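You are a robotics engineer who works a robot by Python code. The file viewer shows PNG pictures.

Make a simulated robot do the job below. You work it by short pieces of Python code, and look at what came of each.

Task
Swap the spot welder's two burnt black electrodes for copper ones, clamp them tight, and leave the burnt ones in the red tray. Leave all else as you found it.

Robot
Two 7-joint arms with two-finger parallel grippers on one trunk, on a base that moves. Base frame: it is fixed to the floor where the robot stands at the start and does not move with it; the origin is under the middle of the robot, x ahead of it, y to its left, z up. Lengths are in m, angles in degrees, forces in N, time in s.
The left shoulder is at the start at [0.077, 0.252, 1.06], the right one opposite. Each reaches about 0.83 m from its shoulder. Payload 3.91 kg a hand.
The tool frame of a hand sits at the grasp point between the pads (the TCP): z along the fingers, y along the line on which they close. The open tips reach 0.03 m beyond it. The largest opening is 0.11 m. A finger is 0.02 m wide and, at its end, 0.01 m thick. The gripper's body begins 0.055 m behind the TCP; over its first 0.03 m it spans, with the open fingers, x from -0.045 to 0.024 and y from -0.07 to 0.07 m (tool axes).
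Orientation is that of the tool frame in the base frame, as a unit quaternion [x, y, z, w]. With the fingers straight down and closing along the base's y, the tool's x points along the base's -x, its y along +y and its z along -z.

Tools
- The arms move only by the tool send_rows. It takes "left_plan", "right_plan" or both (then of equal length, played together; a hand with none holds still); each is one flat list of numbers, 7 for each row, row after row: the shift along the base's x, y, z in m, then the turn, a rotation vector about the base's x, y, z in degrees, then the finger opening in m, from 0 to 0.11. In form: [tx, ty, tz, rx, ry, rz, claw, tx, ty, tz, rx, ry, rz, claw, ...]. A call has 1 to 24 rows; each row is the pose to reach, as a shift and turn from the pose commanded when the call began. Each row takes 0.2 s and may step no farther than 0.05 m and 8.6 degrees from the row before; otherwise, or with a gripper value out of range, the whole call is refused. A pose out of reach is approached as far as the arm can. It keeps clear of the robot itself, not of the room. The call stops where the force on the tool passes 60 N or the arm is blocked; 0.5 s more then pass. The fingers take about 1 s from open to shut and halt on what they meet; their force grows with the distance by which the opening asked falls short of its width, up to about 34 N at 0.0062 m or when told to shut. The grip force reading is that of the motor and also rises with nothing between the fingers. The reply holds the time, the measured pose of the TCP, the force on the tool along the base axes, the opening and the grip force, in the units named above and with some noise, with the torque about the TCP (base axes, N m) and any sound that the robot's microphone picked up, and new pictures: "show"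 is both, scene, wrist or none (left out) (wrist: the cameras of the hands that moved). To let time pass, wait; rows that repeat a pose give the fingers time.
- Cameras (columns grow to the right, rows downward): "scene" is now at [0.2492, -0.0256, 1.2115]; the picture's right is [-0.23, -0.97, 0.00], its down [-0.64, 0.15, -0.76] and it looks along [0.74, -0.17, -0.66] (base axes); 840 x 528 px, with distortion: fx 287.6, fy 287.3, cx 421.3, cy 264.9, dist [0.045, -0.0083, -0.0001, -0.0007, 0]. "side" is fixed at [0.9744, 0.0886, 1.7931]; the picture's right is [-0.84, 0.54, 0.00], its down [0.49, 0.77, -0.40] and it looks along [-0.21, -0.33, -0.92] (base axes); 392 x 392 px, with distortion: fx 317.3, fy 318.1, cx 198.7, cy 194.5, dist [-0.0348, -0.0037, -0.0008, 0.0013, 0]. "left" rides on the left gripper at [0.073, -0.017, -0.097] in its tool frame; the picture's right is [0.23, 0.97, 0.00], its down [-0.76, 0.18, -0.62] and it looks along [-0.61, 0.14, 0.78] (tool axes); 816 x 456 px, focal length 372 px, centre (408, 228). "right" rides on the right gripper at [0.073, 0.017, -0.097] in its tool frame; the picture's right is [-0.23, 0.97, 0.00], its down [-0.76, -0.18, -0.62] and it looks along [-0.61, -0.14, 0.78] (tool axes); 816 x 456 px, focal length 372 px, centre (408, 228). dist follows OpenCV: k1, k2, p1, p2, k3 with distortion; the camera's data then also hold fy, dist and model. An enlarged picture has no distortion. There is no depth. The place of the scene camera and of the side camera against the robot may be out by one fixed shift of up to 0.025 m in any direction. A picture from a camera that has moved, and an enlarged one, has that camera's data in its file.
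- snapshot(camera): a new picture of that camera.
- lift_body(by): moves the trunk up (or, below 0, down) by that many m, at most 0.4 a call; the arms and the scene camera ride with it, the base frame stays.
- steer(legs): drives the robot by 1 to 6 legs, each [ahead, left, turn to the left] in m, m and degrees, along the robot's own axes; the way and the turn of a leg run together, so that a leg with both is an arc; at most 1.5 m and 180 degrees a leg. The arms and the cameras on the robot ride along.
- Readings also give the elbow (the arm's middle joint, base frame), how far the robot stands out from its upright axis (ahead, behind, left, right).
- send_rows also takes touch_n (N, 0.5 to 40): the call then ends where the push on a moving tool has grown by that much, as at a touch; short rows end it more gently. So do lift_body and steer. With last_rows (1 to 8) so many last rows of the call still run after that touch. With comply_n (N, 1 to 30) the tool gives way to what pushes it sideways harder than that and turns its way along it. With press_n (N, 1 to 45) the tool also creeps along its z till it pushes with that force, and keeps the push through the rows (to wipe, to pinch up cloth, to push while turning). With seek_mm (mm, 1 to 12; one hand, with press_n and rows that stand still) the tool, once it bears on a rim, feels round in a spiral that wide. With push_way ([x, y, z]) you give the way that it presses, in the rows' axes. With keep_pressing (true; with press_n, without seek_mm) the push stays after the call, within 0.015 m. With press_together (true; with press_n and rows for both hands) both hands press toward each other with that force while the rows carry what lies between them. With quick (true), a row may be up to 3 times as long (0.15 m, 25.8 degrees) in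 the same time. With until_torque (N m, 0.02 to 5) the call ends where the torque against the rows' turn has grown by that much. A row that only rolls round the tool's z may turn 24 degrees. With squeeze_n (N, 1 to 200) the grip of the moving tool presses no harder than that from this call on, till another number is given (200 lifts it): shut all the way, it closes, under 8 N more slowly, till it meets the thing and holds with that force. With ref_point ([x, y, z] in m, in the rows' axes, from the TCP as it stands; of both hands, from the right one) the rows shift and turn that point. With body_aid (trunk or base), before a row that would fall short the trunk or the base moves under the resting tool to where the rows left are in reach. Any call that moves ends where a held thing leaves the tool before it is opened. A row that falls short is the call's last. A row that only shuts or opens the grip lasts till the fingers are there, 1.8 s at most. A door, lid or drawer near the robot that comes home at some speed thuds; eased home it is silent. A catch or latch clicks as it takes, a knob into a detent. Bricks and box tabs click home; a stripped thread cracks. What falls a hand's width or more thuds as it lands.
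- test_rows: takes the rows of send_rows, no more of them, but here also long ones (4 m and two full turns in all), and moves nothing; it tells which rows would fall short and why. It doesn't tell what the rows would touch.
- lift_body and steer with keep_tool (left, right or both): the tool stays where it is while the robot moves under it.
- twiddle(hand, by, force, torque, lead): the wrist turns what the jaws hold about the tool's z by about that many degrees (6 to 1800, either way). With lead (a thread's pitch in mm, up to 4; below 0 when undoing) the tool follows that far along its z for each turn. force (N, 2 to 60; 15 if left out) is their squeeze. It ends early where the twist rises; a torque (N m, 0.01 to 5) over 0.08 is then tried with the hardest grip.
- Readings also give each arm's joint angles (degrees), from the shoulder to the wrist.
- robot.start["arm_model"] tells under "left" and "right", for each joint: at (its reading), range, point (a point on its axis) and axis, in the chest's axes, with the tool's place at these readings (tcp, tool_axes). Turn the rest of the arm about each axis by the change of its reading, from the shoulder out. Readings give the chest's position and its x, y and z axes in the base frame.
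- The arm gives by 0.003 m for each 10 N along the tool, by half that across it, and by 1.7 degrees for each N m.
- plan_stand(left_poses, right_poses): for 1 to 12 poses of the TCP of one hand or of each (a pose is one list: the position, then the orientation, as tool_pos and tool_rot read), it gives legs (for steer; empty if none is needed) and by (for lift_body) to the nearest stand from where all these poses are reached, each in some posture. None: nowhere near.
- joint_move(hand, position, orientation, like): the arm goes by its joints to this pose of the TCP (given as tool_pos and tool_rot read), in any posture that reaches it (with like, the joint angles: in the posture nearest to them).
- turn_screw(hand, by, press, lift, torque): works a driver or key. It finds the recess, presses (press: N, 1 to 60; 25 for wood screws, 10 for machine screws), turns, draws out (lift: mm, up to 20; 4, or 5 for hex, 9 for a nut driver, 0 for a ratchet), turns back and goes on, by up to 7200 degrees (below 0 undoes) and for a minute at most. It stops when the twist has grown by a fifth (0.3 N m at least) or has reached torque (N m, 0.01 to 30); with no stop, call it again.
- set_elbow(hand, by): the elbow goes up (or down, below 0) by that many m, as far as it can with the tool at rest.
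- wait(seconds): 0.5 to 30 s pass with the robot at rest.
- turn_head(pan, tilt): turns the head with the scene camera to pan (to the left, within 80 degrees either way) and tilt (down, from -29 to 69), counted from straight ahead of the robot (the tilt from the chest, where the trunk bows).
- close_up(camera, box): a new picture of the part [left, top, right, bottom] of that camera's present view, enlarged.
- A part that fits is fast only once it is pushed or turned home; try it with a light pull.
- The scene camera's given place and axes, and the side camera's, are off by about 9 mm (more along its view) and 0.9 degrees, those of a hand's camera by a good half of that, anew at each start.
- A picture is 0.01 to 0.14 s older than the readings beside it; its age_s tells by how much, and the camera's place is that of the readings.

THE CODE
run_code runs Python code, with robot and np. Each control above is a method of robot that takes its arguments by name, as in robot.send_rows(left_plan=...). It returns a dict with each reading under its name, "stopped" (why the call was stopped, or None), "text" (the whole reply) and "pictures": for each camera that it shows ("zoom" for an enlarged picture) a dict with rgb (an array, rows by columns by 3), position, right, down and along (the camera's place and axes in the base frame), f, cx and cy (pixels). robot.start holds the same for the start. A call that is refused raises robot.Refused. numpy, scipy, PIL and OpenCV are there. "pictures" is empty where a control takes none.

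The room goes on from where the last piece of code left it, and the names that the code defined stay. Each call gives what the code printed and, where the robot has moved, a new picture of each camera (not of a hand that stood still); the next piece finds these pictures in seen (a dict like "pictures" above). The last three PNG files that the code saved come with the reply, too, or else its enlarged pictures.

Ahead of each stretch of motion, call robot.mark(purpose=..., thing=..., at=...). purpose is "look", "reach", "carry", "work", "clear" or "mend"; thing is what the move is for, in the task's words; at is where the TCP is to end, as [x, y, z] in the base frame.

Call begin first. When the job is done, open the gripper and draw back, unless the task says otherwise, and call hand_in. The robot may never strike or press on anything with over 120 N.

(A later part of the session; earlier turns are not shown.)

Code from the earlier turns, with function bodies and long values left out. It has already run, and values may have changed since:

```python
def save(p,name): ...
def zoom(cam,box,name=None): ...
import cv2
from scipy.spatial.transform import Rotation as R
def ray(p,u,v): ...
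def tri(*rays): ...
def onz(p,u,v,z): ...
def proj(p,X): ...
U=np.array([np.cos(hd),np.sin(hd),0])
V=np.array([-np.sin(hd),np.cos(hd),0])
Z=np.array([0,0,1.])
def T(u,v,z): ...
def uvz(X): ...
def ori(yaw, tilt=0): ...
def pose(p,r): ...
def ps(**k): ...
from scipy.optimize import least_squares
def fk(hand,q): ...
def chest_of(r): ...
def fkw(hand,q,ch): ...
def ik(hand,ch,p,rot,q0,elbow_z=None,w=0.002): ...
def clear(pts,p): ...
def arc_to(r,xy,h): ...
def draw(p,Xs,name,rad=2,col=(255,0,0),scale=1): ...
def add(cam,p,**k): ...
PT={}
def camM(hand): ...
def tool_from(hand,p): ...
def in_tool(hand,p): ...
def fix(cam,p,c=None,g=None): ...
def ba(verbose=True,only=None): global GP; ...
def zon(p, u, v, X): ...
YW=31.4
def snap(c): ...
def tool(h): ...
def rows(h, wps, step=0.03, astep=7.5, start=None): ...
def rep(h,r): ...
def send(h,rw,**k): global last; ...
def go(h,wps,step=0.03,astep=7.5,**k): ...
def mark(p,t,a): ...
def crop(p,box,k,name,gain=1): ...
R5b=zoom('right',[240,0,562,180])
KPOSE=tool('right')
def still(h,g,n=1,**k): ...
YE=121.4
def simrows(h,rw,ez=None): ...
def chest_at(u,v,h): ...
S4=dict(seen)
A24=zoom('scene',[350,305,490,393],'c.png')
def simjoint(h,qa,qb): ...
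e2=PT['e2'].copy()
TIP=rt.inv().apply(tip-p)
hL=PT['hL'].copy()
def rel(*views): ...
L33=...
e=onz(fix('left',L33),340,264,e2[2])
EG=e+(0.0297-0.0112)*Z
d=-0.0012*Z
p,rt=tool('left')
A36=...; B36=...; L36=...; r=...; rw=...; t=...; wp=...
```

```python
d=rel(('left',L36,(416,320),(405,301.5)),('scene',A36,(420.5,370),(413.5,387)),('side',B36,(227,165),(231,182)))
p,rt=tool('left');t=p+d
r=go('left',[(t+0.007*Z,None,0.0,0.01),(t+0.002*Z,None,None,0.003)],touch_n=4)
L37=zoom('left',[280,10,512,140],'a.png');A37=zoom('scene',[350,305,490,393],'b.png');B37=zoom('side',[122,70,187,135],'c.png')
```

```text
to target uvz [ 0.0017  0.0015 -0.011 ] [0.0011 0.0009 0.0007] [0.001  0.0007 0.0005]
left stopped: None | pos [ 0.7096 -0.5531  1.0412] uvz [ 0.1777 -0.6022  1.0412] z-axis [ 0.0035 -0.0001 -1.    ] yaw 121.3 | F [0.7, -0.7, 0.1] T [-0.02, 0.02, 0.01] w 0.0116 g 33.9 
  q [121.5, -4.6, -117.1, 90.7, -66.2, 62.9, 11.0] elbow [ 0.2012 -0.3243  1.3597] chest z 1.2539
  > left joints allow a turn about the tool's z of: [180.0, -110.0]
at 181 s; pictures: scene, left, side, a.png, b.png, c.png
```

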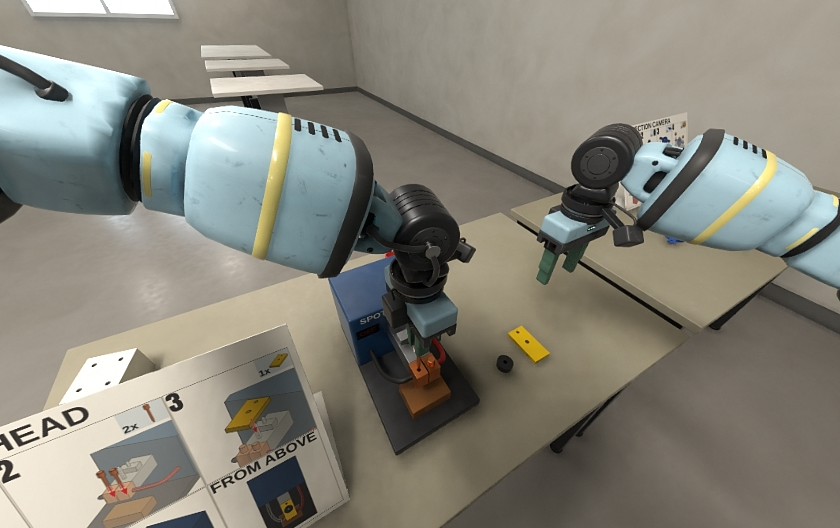

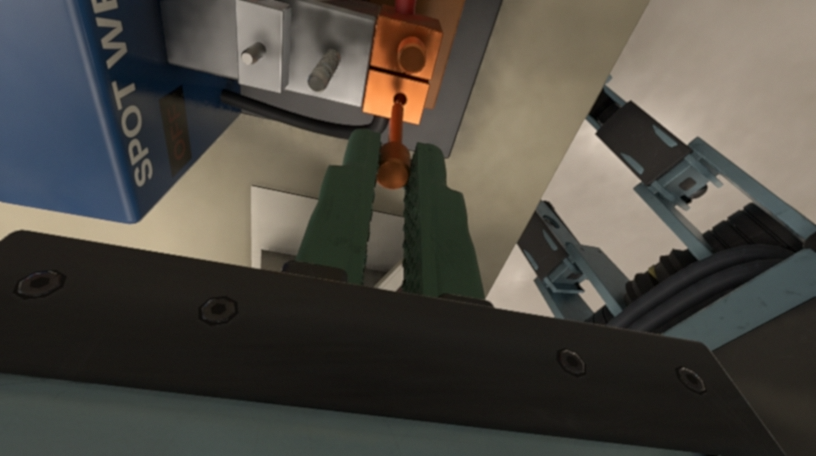

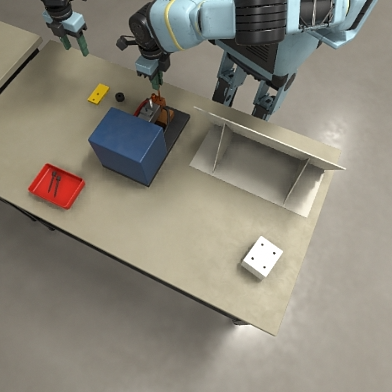

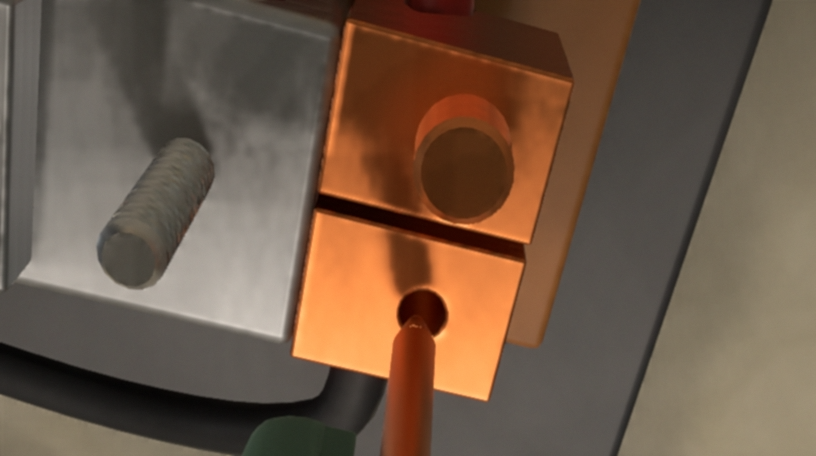

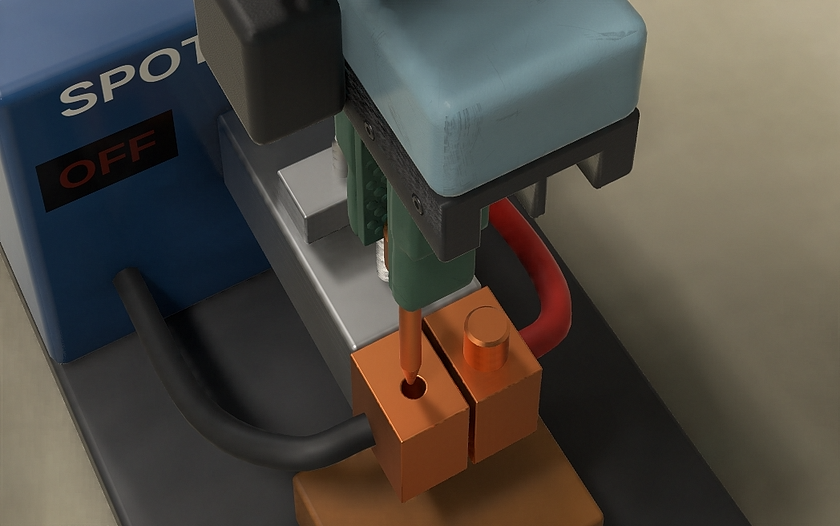

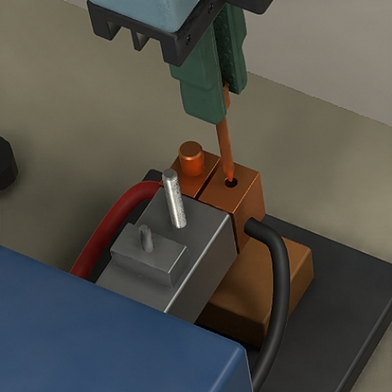

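```python
d=rel(('left',L37,(416,320),(422.5,313)),('scene',A37,(410.5,382),(413.5,387)),('side',B37,(231,181),(231,182)))
p,rt=tool('left');o=np.array([d[0],d[1],0])
r=go('left',[(p+o-0.003*Z,None,0.0,0.004),(p+o-0.018*Z,None,0.0,0.003),(p+o-0.054*Z,None,None,0.004),(p+o-0.067*Z,None,None,0.002)],touch_n=6)
L38=zoom('left',[250,40,590,230],'a.png');A38=zoom('scene',[350,305,490,393],'b.png');B38=zoom('side',[122,70,187,135],'c.png')
```

```text
to target uvz [-0.0008 -0.0006 -0.002 ] [0.0017 0.0011 0.0007] [0.0016 0.0011 0.0007]
left stopped: stopped in row 22 (left hand): the force on the tool changed by as much as was asked; the commanded pose now lies on the row's line, as far along as the tool got | pos [ 0.7081 -0.5552  0.9789] uvz [ 0.1753 -0.6032  0.9789] z-axis [ 0.0036  0.     -1.    ] yaw 121.4 | F [-0.6, 0.3, 0.5] T [0.0, 0.0, -0.01] w 0.0116 g 34.0 
  q [115.4, -7.0, -121.7, 88.9, -71.2, 58.0, 12.8] elbow [ 0.2067 -0.3349  1.3196] chest z 1.2539
  > left joints allow a turn about the tool's z of: [180.0, -110.0]
  > stopped in row 22 (left hand): the force on the tool changed by as much as was asked; the commanded pose now lies on the row's line, as far along as the tool got
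at 185 s; pictures: scene, left, side, a.png, b.png, c.png
```

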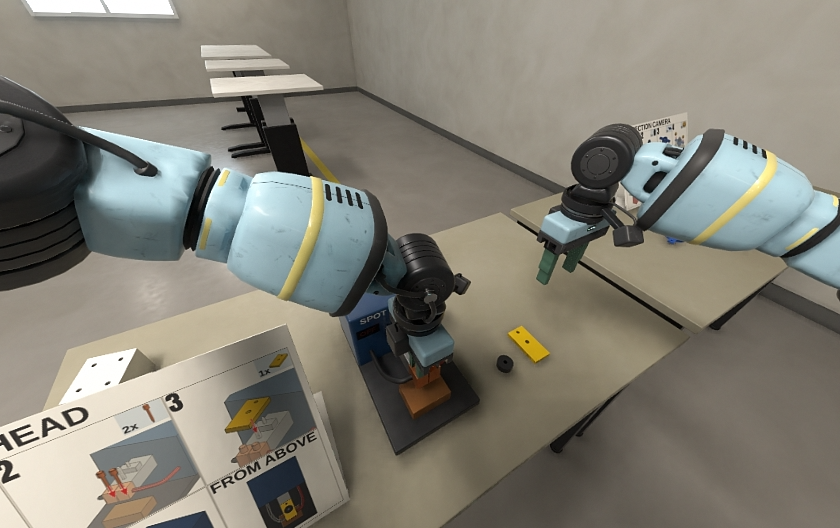

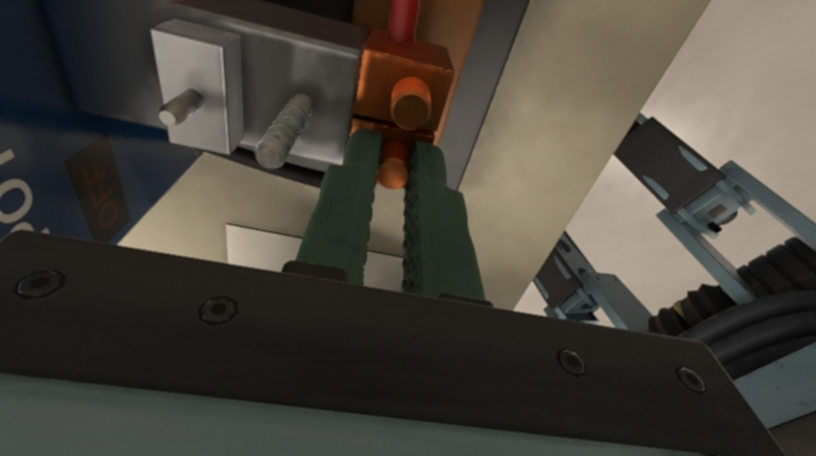

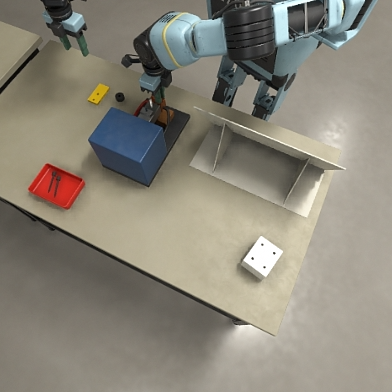

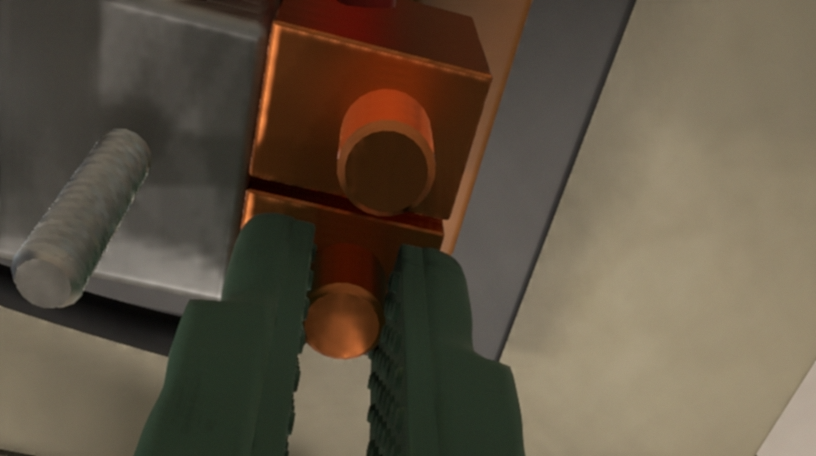

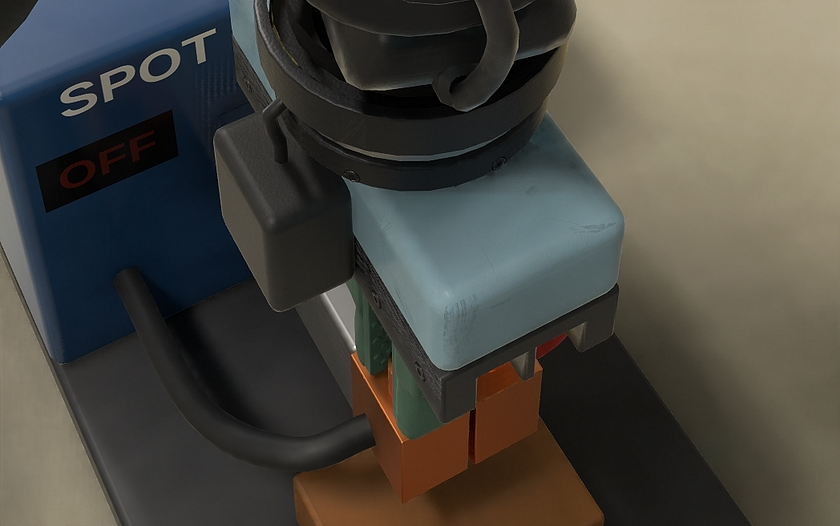

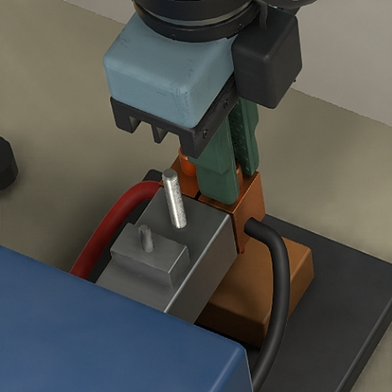

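```python
p,rt=tool('left')
LP=T(0.28,-0.30,1.17)
mark('clear','copper electrode (second)',LP)
r=still('left',0.023)
sr=fix('right',S4['right']);ph=onz(sr,409.5,32,0.8305);pp_=onz(sr,417.5,71,0.8305);print(uvz(ph),uvz(pp_))
PG=np.array([ph[0],ph[1],0.8525])
rl=rows('left',[(p+0.045*Z,None,0.023,0.023),(T(0.19,-0.585,1.12),None,None),(T(0.225,-0.50,1.17),None,None),(LP,None,None)],step=0.045)
n=len(rl);pr,_=tool('right')
rr=rows('right',[(PG+0.05*Z,ori(YW),0.058,np.linalg.norm(PG+0.05*Z-pr)/(n-3)+1e-6),(PG+0.02*Z,None,None,0.0101)]);print(n,len(rr))
mark('reach','yellow clamp plate',PG)
r=robot.send_rows(left_plan=[float(x) for a in rl for x in a],right_plan=[float(x) for a in rr for x in a]);last=r;rep('left',r);rep('right',r)
R39=zoom('right',[180,10,592,240],'a.png');A39=zoom('scene',[350,305,490,393],'b.png');B39=zoom('side',[122,70,187,135],'c.png')
```

```text
left stopped: None | pos [ 0.7082 -0.5552  0.9789] uvz [ 0.1753 -0.6032  0.9789] z-axis [ 0.0038  0.0001 -1.    ] yaw 121.4 | F [0.1, 0.1, 0.6] T [-0.02, 0.01, 0.03] w 0.0226 g 0.0 
  q [115.4, -7.0, -121.7, 88.9, -71.2, 58.0, 12.9] elbow [ 0.2081 -0.3363  1.3235] chest z 1.2539
  > left_mean force: [-0.41, -0.06, 0.1]
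  > right_mean force: [0.44, 0.3, -0.07]
  > left joints allow a turn about the tool's z of: [180.0, -110.0]
[ 0.1712 -0.8861  0.8305] [ 0.2013 -0.886   0.8305]
13 13
left stopped: None | pos [ 0.6381 -0.2438  1.1698] uvz [ 0.2784 -0.3011  1.1698] z-axis [ 0.0023  0.0003 -1.    ] yaw 121.3 | F [0.1, -0.5, 0.4] T [-0.02, -0.01, 0.03] w 0.0226 g 0.0 
  q [139.1, 49.5, -118.4, 115.4, -66.8, 82.5, -15.1] elbow [ 0.1713 -0.0115  1.3882] chest z 1.2536
  > left joints allow a turn about the tool's z of: [160.0, -200.0]
  > right joints allow a turn about the tool's z of: [220.0, -190.0]
right stopped: None | pos [ 0.8515 -0.7972  0.8736] uvz [ 0.1711 -0.8845  0.8736] z-axis [ 0.0004 -0.0007 -1.    ] yaw 31.6 | F [-1.2, -0.1, -0.2] T [-0.02, 0.01, 0.02] w 0.0577 g 0.1 
  q [67.3, 53.8, -75.8, 91.0, 70.7, -77.9, 19.8] elbow [-0.1175 -0.9606  1.1379] chest z 1.2536
  > left joints allow a turn about the tool's z of: [160.0, -200.0]
  > right joints allow a turn about the tool's z of: [220.0, -190.0]
at 190 s; pictures: scene, right, left, side, a.png, b.png, c.png
```

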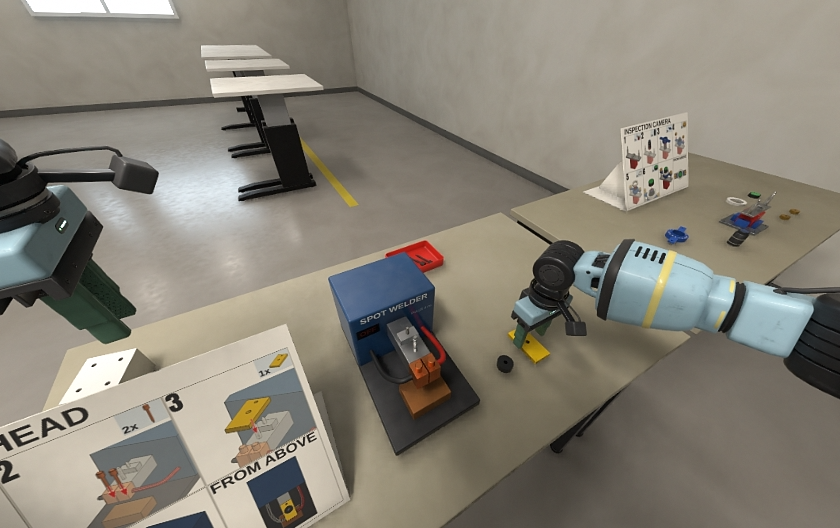

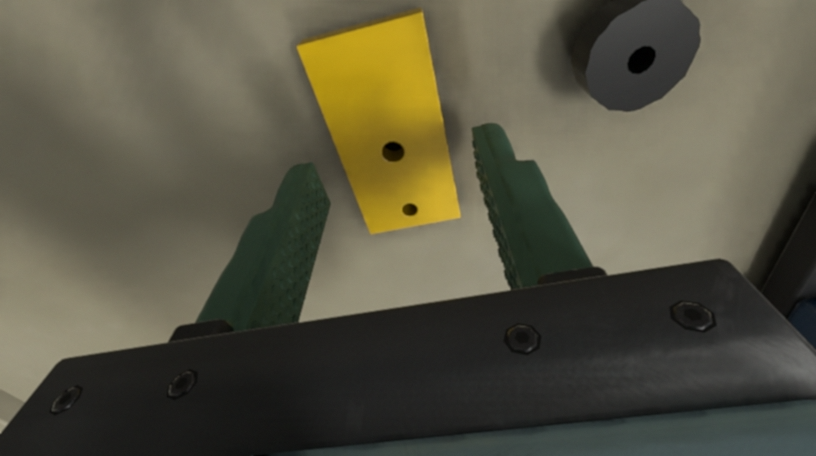

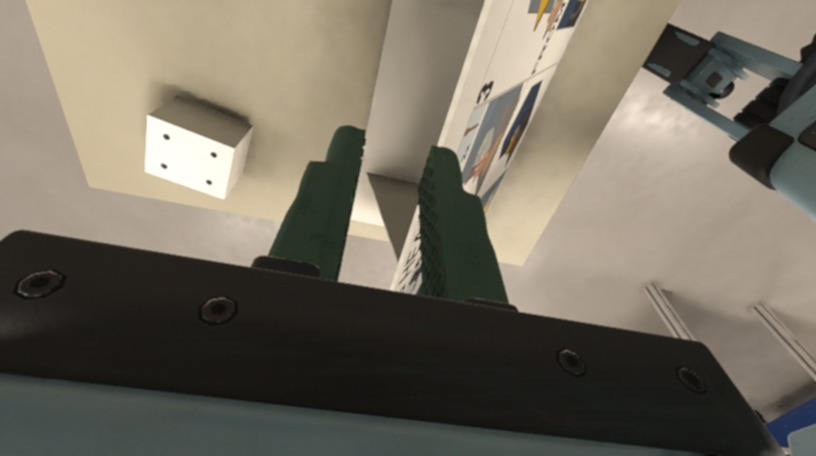

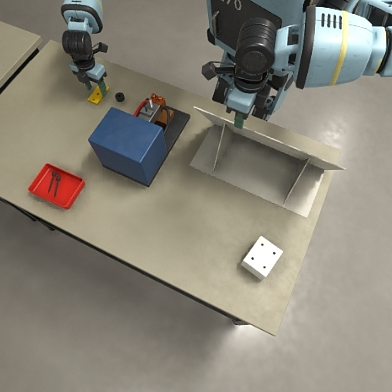

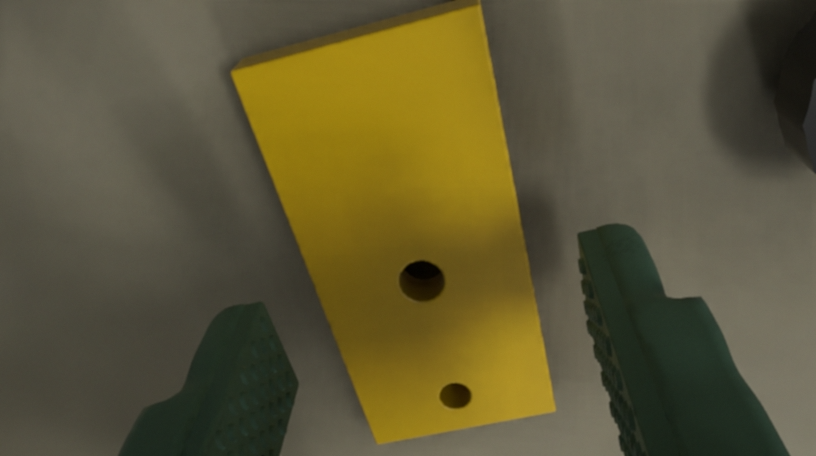

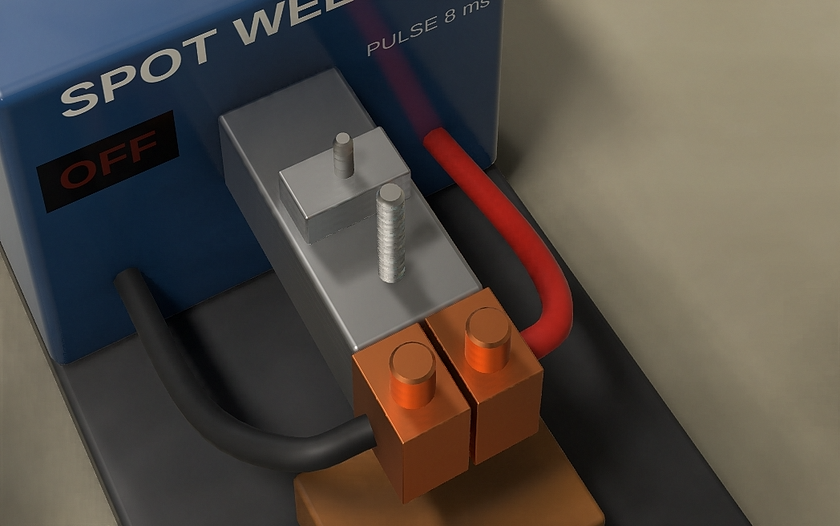

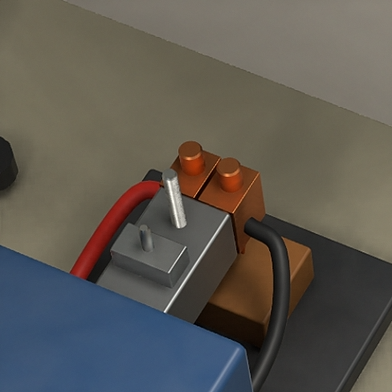

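```python
PM={'FL':(-0.046,0.022,0),'FR':(-0.046,-0.022,0),'BL':(0.04,0.022,0),'BR':(0.04,-0.022,0),'s':(0,0,0),'p':(0.03,0,0)}
RW=R.from_euler('z',31.5,degrees=True)
def fitpose(cam,model,obs,x0,level=False):
    def f(x):
        rt=RW*R.from_rotvec(x[3:]);e=[proj(cam,x[:3]+rt.apply(model[k]))-uv for k,uv in obs.items()]
        if level:e.append(x[3:5]*1e4)
        return np.concatenate(e)
    s=least_squares(f,list(x0)+[0,0,0],x_scale=0.01);print('uvz',uvz(s.x[:3]),'rot(deg about u,v,z)',np.degrees(s.x[3:]),'res',np.round(np.abs(s.fun).max(),2))
    return s.x[:3],RW*R.from_rotvec(s.x[3:])
pc,prt=fitpose(fix('right',R39),PM,{'FL':(481,3),'FR':(231,71),'BL':(556,411),'BR':(378,444),'s':(422,281),'p':(455,395.5)},ph,True)
PG=np.array([pc[0],pc[1],pc[2]-0.010+0.0297+0.001]);print(uvz(PG))
r=go('right',[(PG+0.008*Z,ori(YW),0.054,0.008),(PG,None,None,0.002)],touch_n=2.5)
R40=zoom('right',[180,25,610,265],'a.png')
```

```text
uvz [ 0.1719 -0.8863  0.8283] rot(deg about u,v,z) [ 0.     -0.      0.4218] res 1.18
[ 0.1719 -0.8863  0.849 ]
right stopped: stopped in row 7 (right hand): the force on the tool changed by as much as was asked; the commanded pose now lies on the row's line, as far along as the tool got | pos [ 0.8532 -0.7993  0.8493] uvz [ 0.1715 -0.8871  0.8493] z-axis [-0.0005 -0.0012 -1.    ] yaw 31.1 | F [0.5, -0.3, -0.8] T [-0.01, 0.01, 0.0] w 0.0545 g 0.0 
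  q [65.5, 52.3, -76.1, 87.7, 69.6, -75.4, 18.9] elbow [-0.1143 -0.9527  1.1288] chest z 1.2535
  > right joints allow a turn about the tool's z of: [160.0, -190.0]
  > stopped in row 7 (right hand): the force on the tool changed by as much as was asked; the commanded pose now lies on the row's line, as far along as the tool got
at 192 s; pictures: scene, right, side, a.png
```

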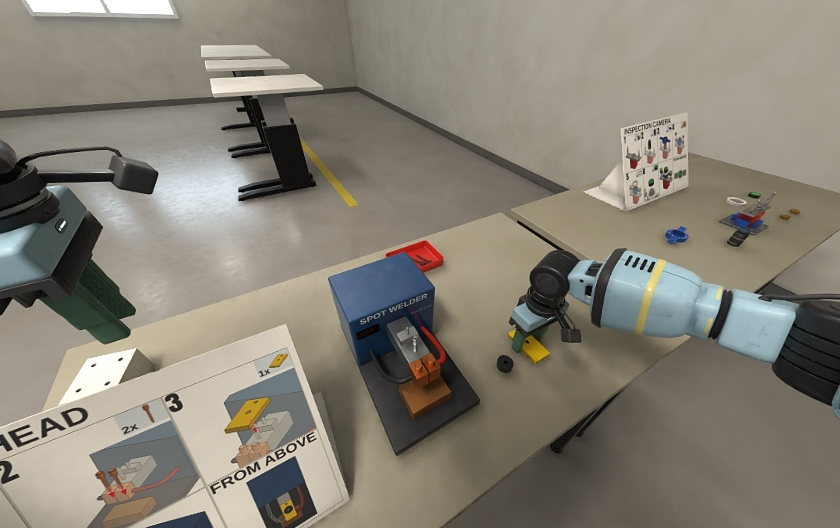

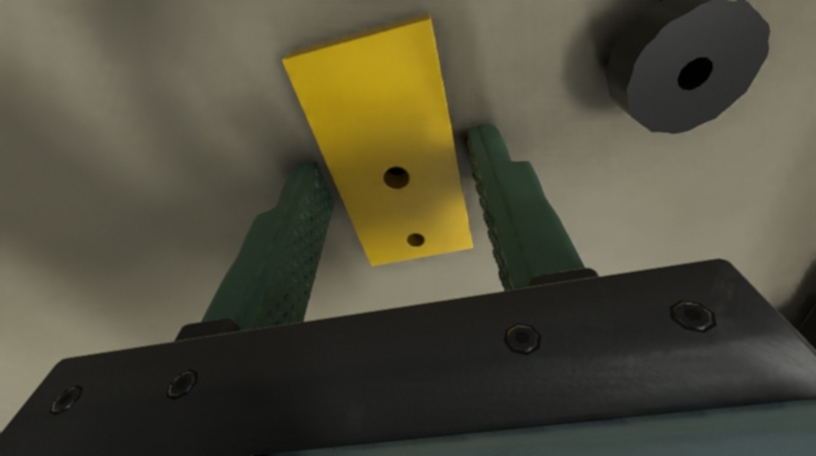

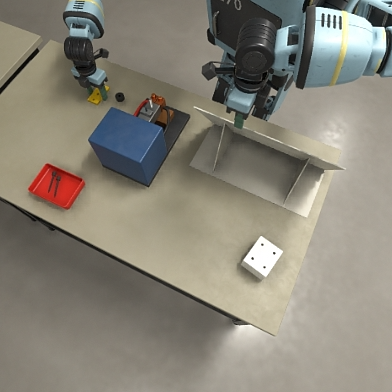

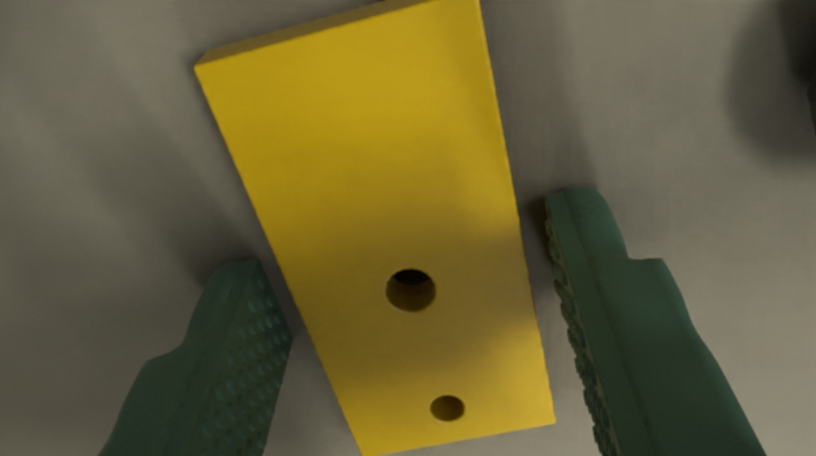

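```python
r=still('right',0.0,3)
stud=PT['stud'].copy();pin=PT['pin'].copy()
PS=np.array([stud[0],stud[1],0.9895])
mark('carry','yellow clamp plate',PS)
p,rt=tool('right')
if 0.04<r['right_gripper_width']<0.046:
    r=go('right',[(p+0.03*Z,None,0.0,0.012),(T(0.175,-0.865,0.96),None,None),(T(0.19,-0.77,1.04),ori(31.5),None),(T(0.206,-0.65,1.05),None,None),(PS+0.052*Z,None,None,0.02),(PS+0.034*Z,None,None,0.009)],step=0.04)
R41=zoom('right',[150,0,650,280],'a.png');A41=zoom('scene',[350,305,490,393],'b.png');B41=zoom('side',[122,70,187,135],'c.png')
```

```text
right stopped: None | pos [ 0.8533 -0.7996  0.8495] uvz [ 0.1714 -0.8875  0.8495] z-axis [ 0.0003 -0.0019 -1.    ] yaw 31.1 | F [0.2, 0.8, 2.4] T [-0.05, 0.06, -0.03] w 0.0426 g 34.5 
  q [65.4, 52.3, -76.1, 87.6, 69.5, -75.4, 18.8] elbow [-0.1169 -0.9514  1.1271] chest z 1.2536
  > left_mean force: [-0.06, -0.16, -0.07]
  > right_mean force: [-0.05, 0.18, 0.24]
  > right joints allow a turn about the tool's z of: [160.0, -190.0]
right stopped: None | pos [ 0.7446 -0.5485  1.0236] uvz [ 0.2099 -0.6165  1.0236] z-axis [-0.0006  0.0034 -1.    ] yaw 31.7 | F [-0.7, 0.3, -0.3] T [-0.01, 0.01, -0.03] w 0.0426 g 34.2 
  q [84.8, 25.5, -77.8, 104.1, 78.0, -98.3, 59.1] elbow [ 0.0281 -0.8617  1.1752] chest z 1.2537
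  > right joints allow a turn about the tool's z of: [120.0, -230.0]
at 197 s; pictures: scene, right, side, a.png, b.png, c.png
```

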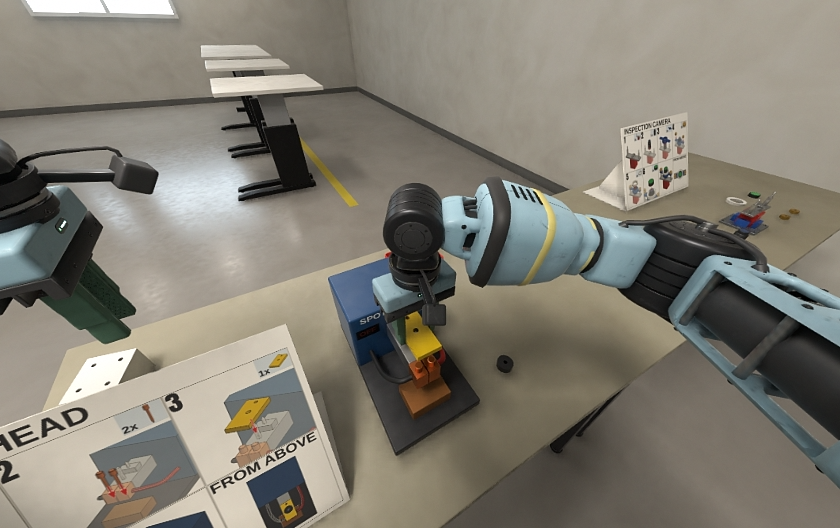

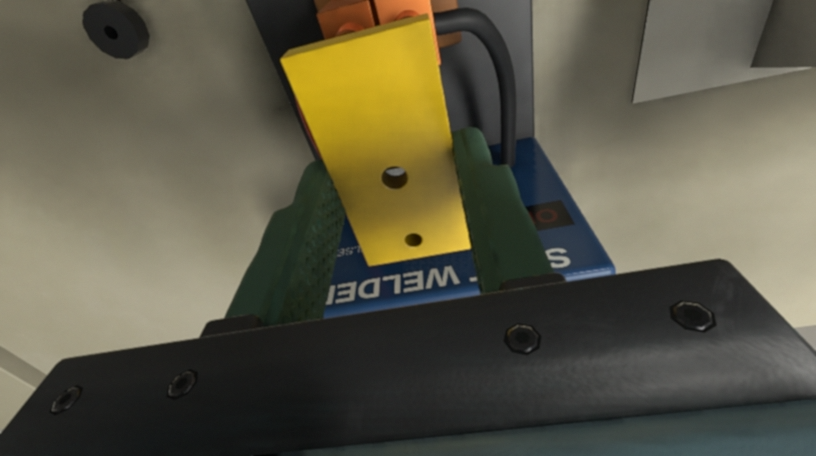

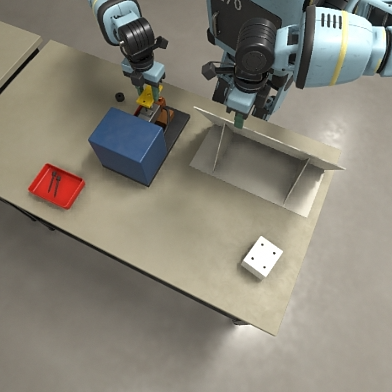

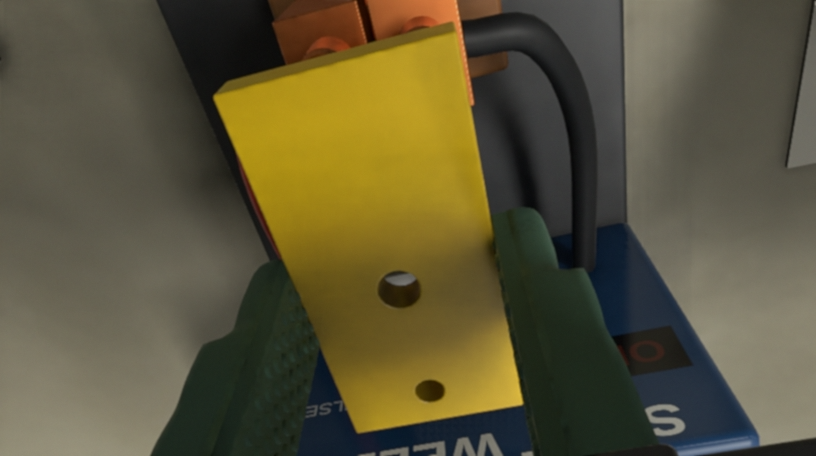

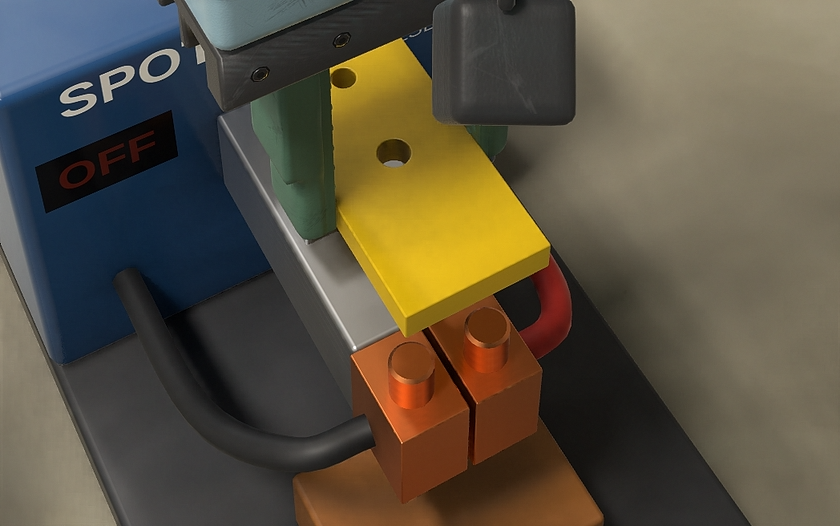

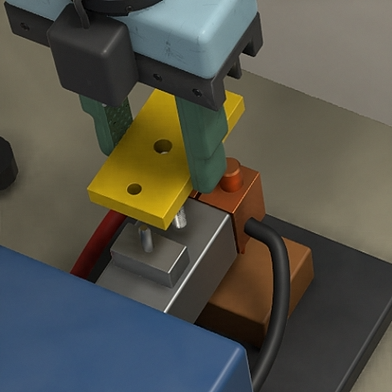

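```python
def shift(a,b,box):
    g=lambda p:cv2.cvtColor(np.asarray(p['rgb']).astype(np.uint8),cv2.COLOR_RGB2GRAY).astype(np.float32)[box[1]:box[3],box[0]:box[2]]
    w=np.eye(2,3,dtype=np.float32);cc,w=cv2.findTransformECC(g(a),g(b),w,cv2.MOTION_TRANSLATION,(3,100,1e-6));return w[:,2]
s=shift(A24,A41,(20,100,200,380));print(s)
d1=rel(('scene',A41,(394,153.5),np.array((389,191))+s),('side',B41,(163,147),(168.3,174.3)))
d2=rel(('scene',A41,(343,77.5),np.array((342,137))+s),('side',B41,(134.5,189),(143.3,228.5)))
pc,prt=fitpose(fix('right',R41),PM,{'FL':(455,30),'FR':(214,95),'BR':(357,433),'s':(399.5,289),'p':(430,390.5)},stud)
print(uvz(stud),uvz(pin),'in tool',tool('right')[1].inv().apply(pc-tool('right')[0]))
print('holder corner',uvz(onz(fix('right',R41),272,22,0.9445)),uvz(onz(fix('right',R5b),168,67,0.9445)))
crop(B39,(120,150,220,260),7,'a.png');crop(B41,(100,120,200,230),7,'b.png')
```

```text
[-0.9131  1.0927]
to target uvz [ 0.0016  0.001  -0.0188] [0. 0.] [0.0003 0.0003]
to target uvz [ 0.0015  0.0006 -0.0293] [0. 0.] [0.0002 0.0002]
uvz [ 0.2092 -0.6169  1.0015] rot(deg about u,v,z) [ 1.2326 -0.9037  0.7633] res 0.57
[ 0.2095 -0.6154  0.9853] [ 0.2393 -0.6155  0.9751] in tool [ 0.0008 -0.0004  0.0221]
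holder corner [ 0.1611 -0.6383  0.9445] [ 0.1617 -0.6382  0.9445]
at 197 s; pictures: a.png, b.png
```

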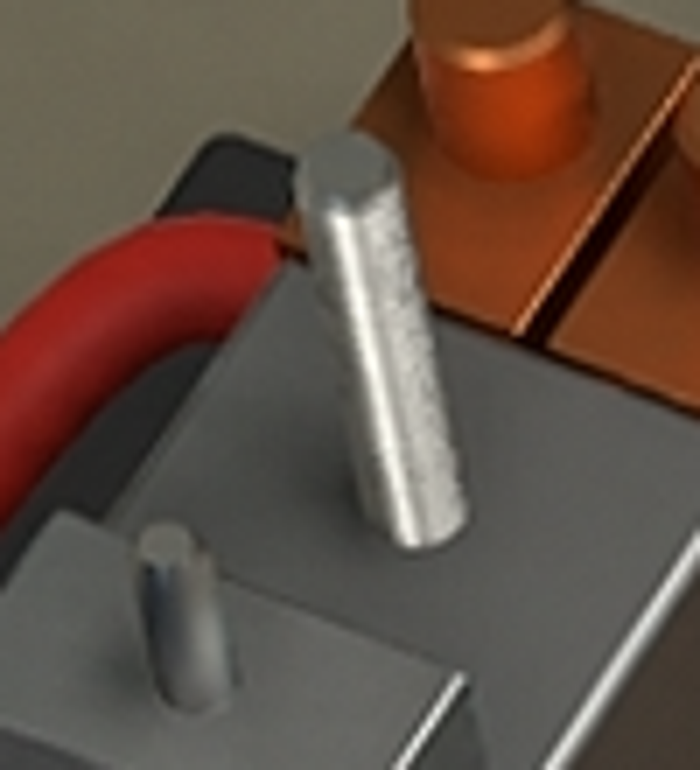

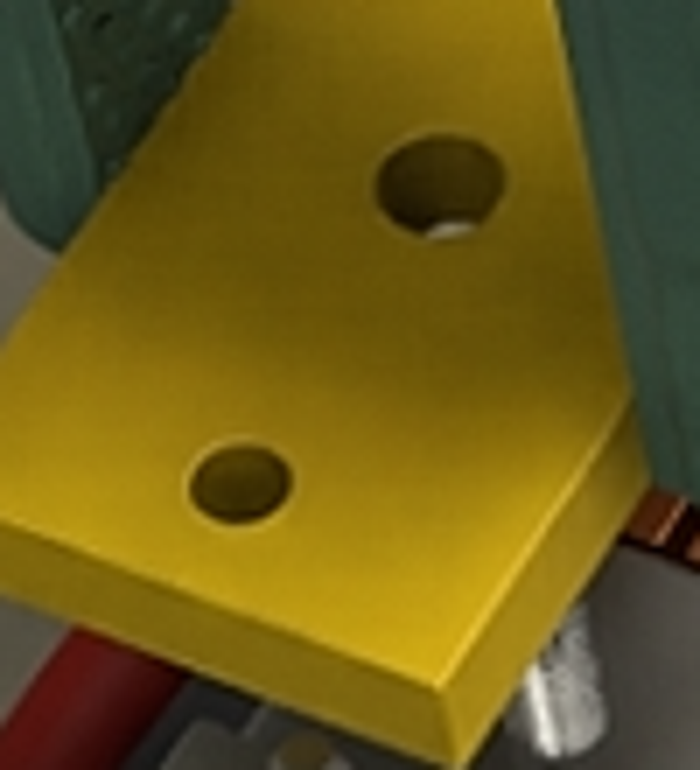

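```python
p,rt=tool('right');o=0.0009*U+0.0012*V;rn=R.from_euler('z',-0.5,degrees=True)*rt
r=go('right',[(p+o-0.004*Z,rn,0.0,0.005),(p+o-0.040*Z,None,None,0.002)],touch_n=4)
R42=zoom('right',[150,0,650,280],'a.png');A42=zoom('scene',[350,305,490,393],'b.png');B42=zoom('side',[122,70,187,135],'c.png')
```

```text
right stopped: stopped in row 18 (right hand): the force on the tool changed by as much as was asked; the commanded pose now lies on the row's line, as far along as the tool got | pos [ 0.7446 -0.5472  0.989 ] uvz [ 0.2106 -0.6154  0.989 ] z-axis [-0.0006  0.0041 -1.    ] yaw 31.2 | F [0.5, 0.2, 0.0] T [-0.01, 0.02, 0.01] w 0.0426 g 34.0 
  q [81.6, 25.3, -79.7, 102.9, 74.3, -95.6, 58.7] elbow [ 0.0282 -0.859   1.1556] chest z 1.2537
  > right joints allow a turn about the tool's z of: [120.0, -230.0]
  > stopped in row 18 (right hand): the force on the tool changed by as much as was asked; the commanded pose now lies on the row's line, as far along as the tool got
at 202 s; pictures: scene, right, side, a.png, b.png, c.png
```

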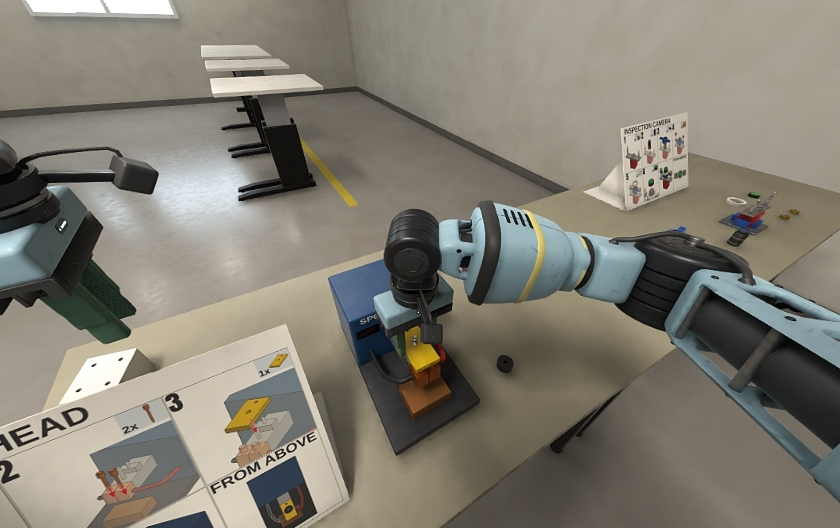

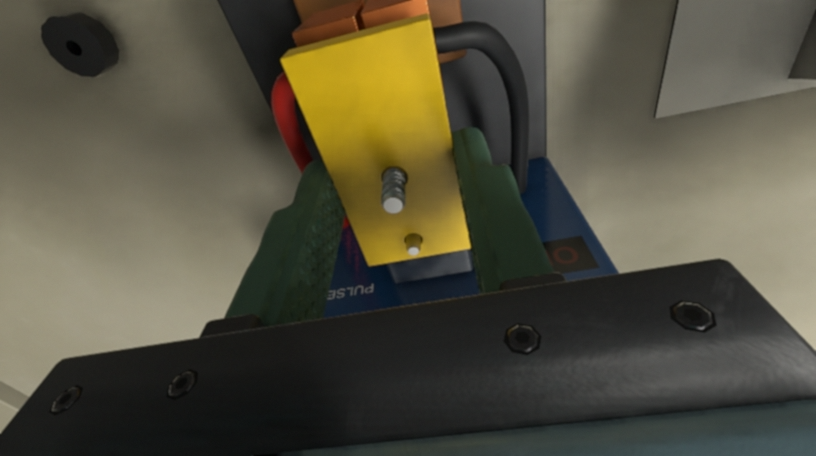

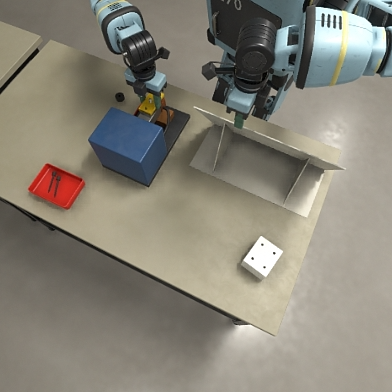

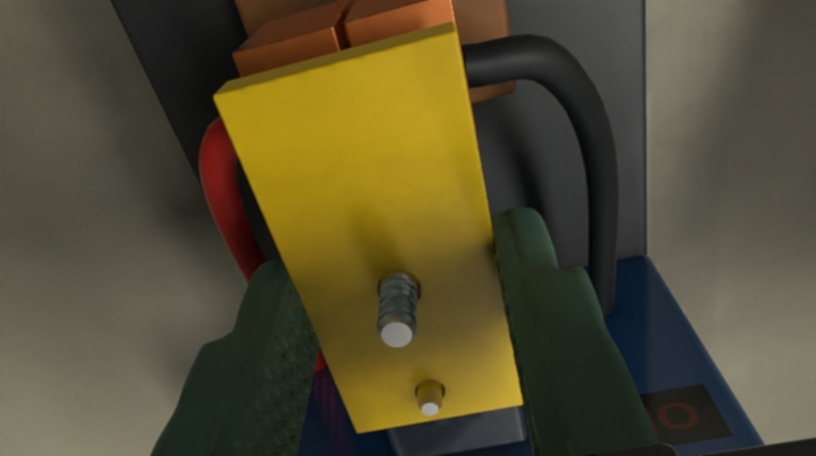

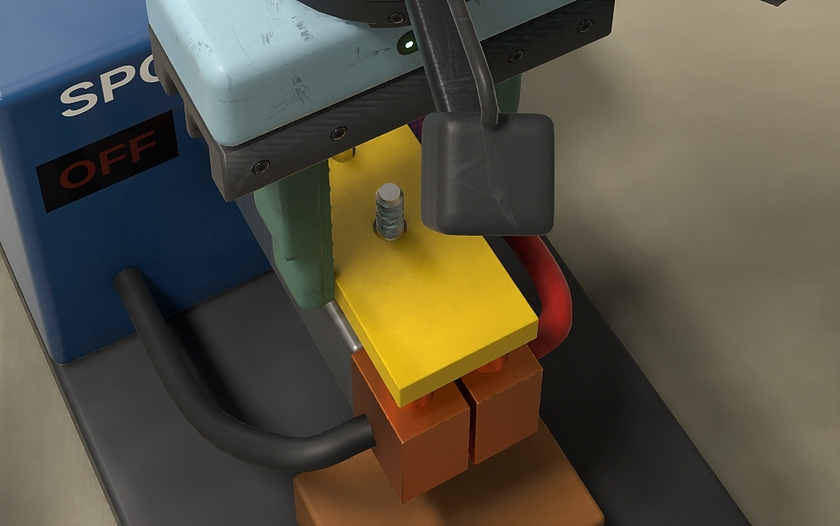

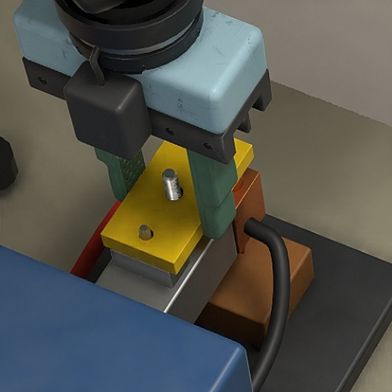

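```python
p,rt=tool('right')
mark('clear','yellow clamp plate',p+0.045*Z)
r=still('right',0.056)
kp=onz(fix('right',seen['right']),74,47.5,0.8415);print(uvz(kp),uvz(KPOSE[0]))
KG=np.array([KPOSE[0][0],KPOSE[0][1],0.8595])
mark('reach','clamp knob',KG)
r=go('right',[(p+0.045*Z,ori(YW),0.056,0.023),(T(0.195,-0.68,1.04),None,None),(T(0.16,-0.78,0.99),None,0.05),(KG+0.055*Z,None,None),(KG+0.02*Z,None,None,0.012)],step=0.04)
R43=zoom('right',[270,60,540,211],'a.png');A43=zoom('scene',[350,305,490,393],'b.png');B43=zoom('side',[122,80,187,145],'c.png')
```

```text
right stopped: None | pos [ 0.7446 -0.5472  0.9889] uvz [ 0.2105 -0.6154  0.9889] z-axis [-0.0008  0.004  -1.    ] yaw 31.2 | F [-0.8, -0.3, -0.2] T [0.03, -0.01, 0.01] w 0.0558 g 0.0 
  q [81.6, 25.3, -79.7, 102.9, 74.3, -95.6, 58.7] elbow [ 0.0282 -0.859   1.1556] chest z 1.2537
  > left_mean force: [-0.11, -0.1, -0.15]
  > right_mean force: [0.22, 0.18, -0.14]
  > right joints allow a turn about the tool's z of: [120.0, -230.0]
[ 0.1524 -0.7988  0.8415] [ 0.1508 -0.7993  0.8614]
right stopped: None | pos [ 0.7905 -0.7345  0.8786] uvz [ 0.1519 -0.7991  0.8786] z-axis [ 0.0019 -0.0024 -1.    ] yaw 31.3 | F [-0.4, -0.4, 0.6] T [0.0, 0.01, 0.01] w 0.05 g 0.0 
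  q [67.7, 51.3, -79.7, 103.9, 66.9, -80.3, 36.2] elbow [-0.1089 -0.9502  1.1301] chest z 1.2525
  > right joints allow a turn about the tool's z of: [140.0, -210.0]
at 205 s; pictures: scene, right, side, a.png, b.png, c.png
```

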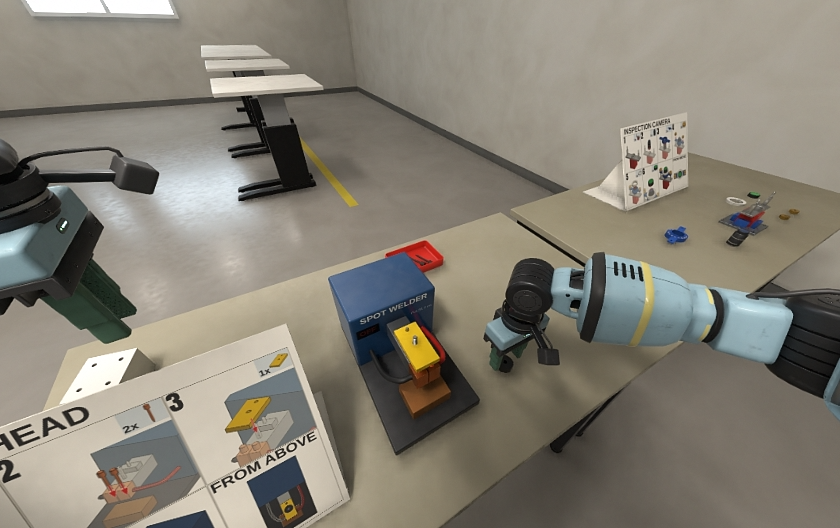

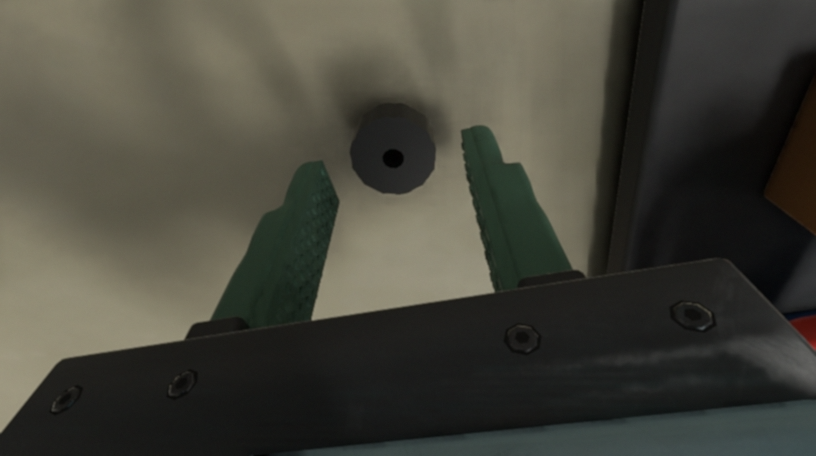

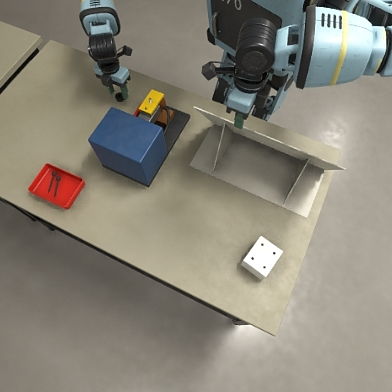

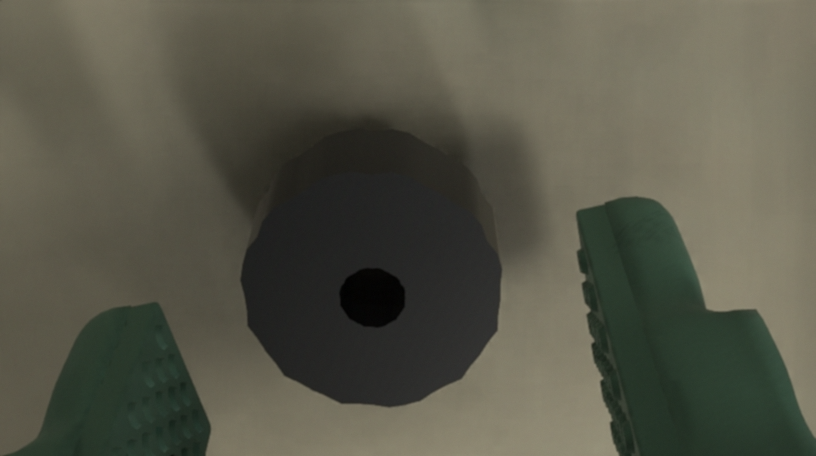

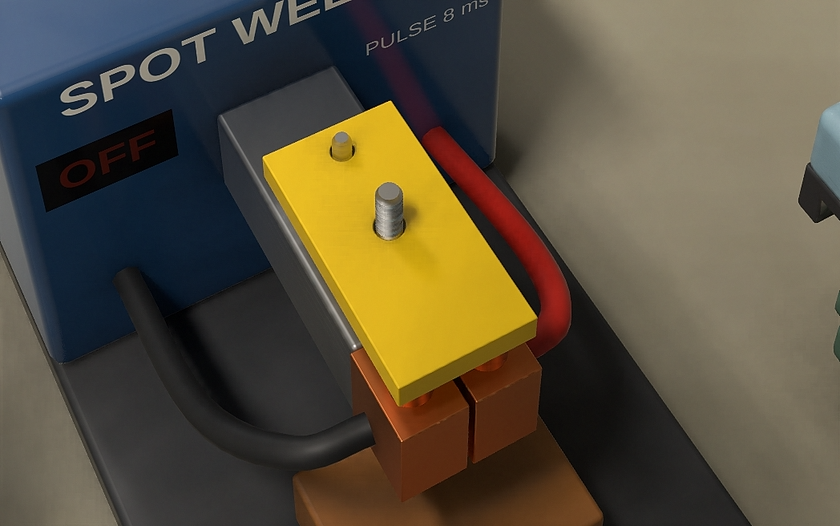

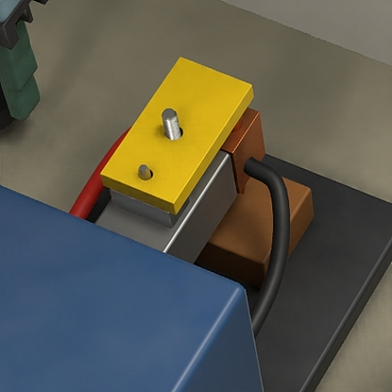

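```python
f=fix('right',R43);kp=onz(f,372.5,297,0.8407);print(uvz(kp))
for uv in[(241,280),(248,324),(284,375),(341,402),(392,407),(461,378),(498,329),(501,267)]:
    v=onz(f,*uv,0.8407)-kp;print(round(np.linalg.norm(v),4),round(np.degrees(np.arctan2(v@V,v@U)),1))
KG=kp+0.0175*Z
r=go('right',[(KG+0.008*Z,ori(YW),0.046,0.008),(KG,None,None,0.004)])
R44=zoom('right',[270,90,540,241],'a.png')
rtl=fix('right',in_tool('right',R44));print(proj(rtl,[0,0,0.0175]),proj(rtl,[0,0,0.0195]))
```

```text
[ 0.1519 -0.8007  0.8407]
0.0169 -111.6
0.0169 -89.8
0.0171 -59.4
0.0169 -29.6
0.0172 -5.7
0.0171 30.3
0.0171 60.7
0.017 91.2
right stopped: None | pos [ 0.7909 -0.7359  0.8596] uvz [ 0.1514 -0.8005  0.8596] z-axis [ 0.0011 -0.004  -1.    ] yaw 31.2 | F [0.7, 0.2, 0.4] T [0.01, 0.01, -0.03] w 0.0456 g 0.0 
  q [67.2, 50.6, -81.7, 101.8, 66.0, -77.6, 35.7] elbow [-0.1049 -0.9486  1.1244] chest z 1.2521
  > right joints allow a turn about the tool's z of: [140.0, -210.0]
[380.2183 289.054 ] [380.5723 279.7716]
at 206 s; pictures: scene, right, side, a.png
```

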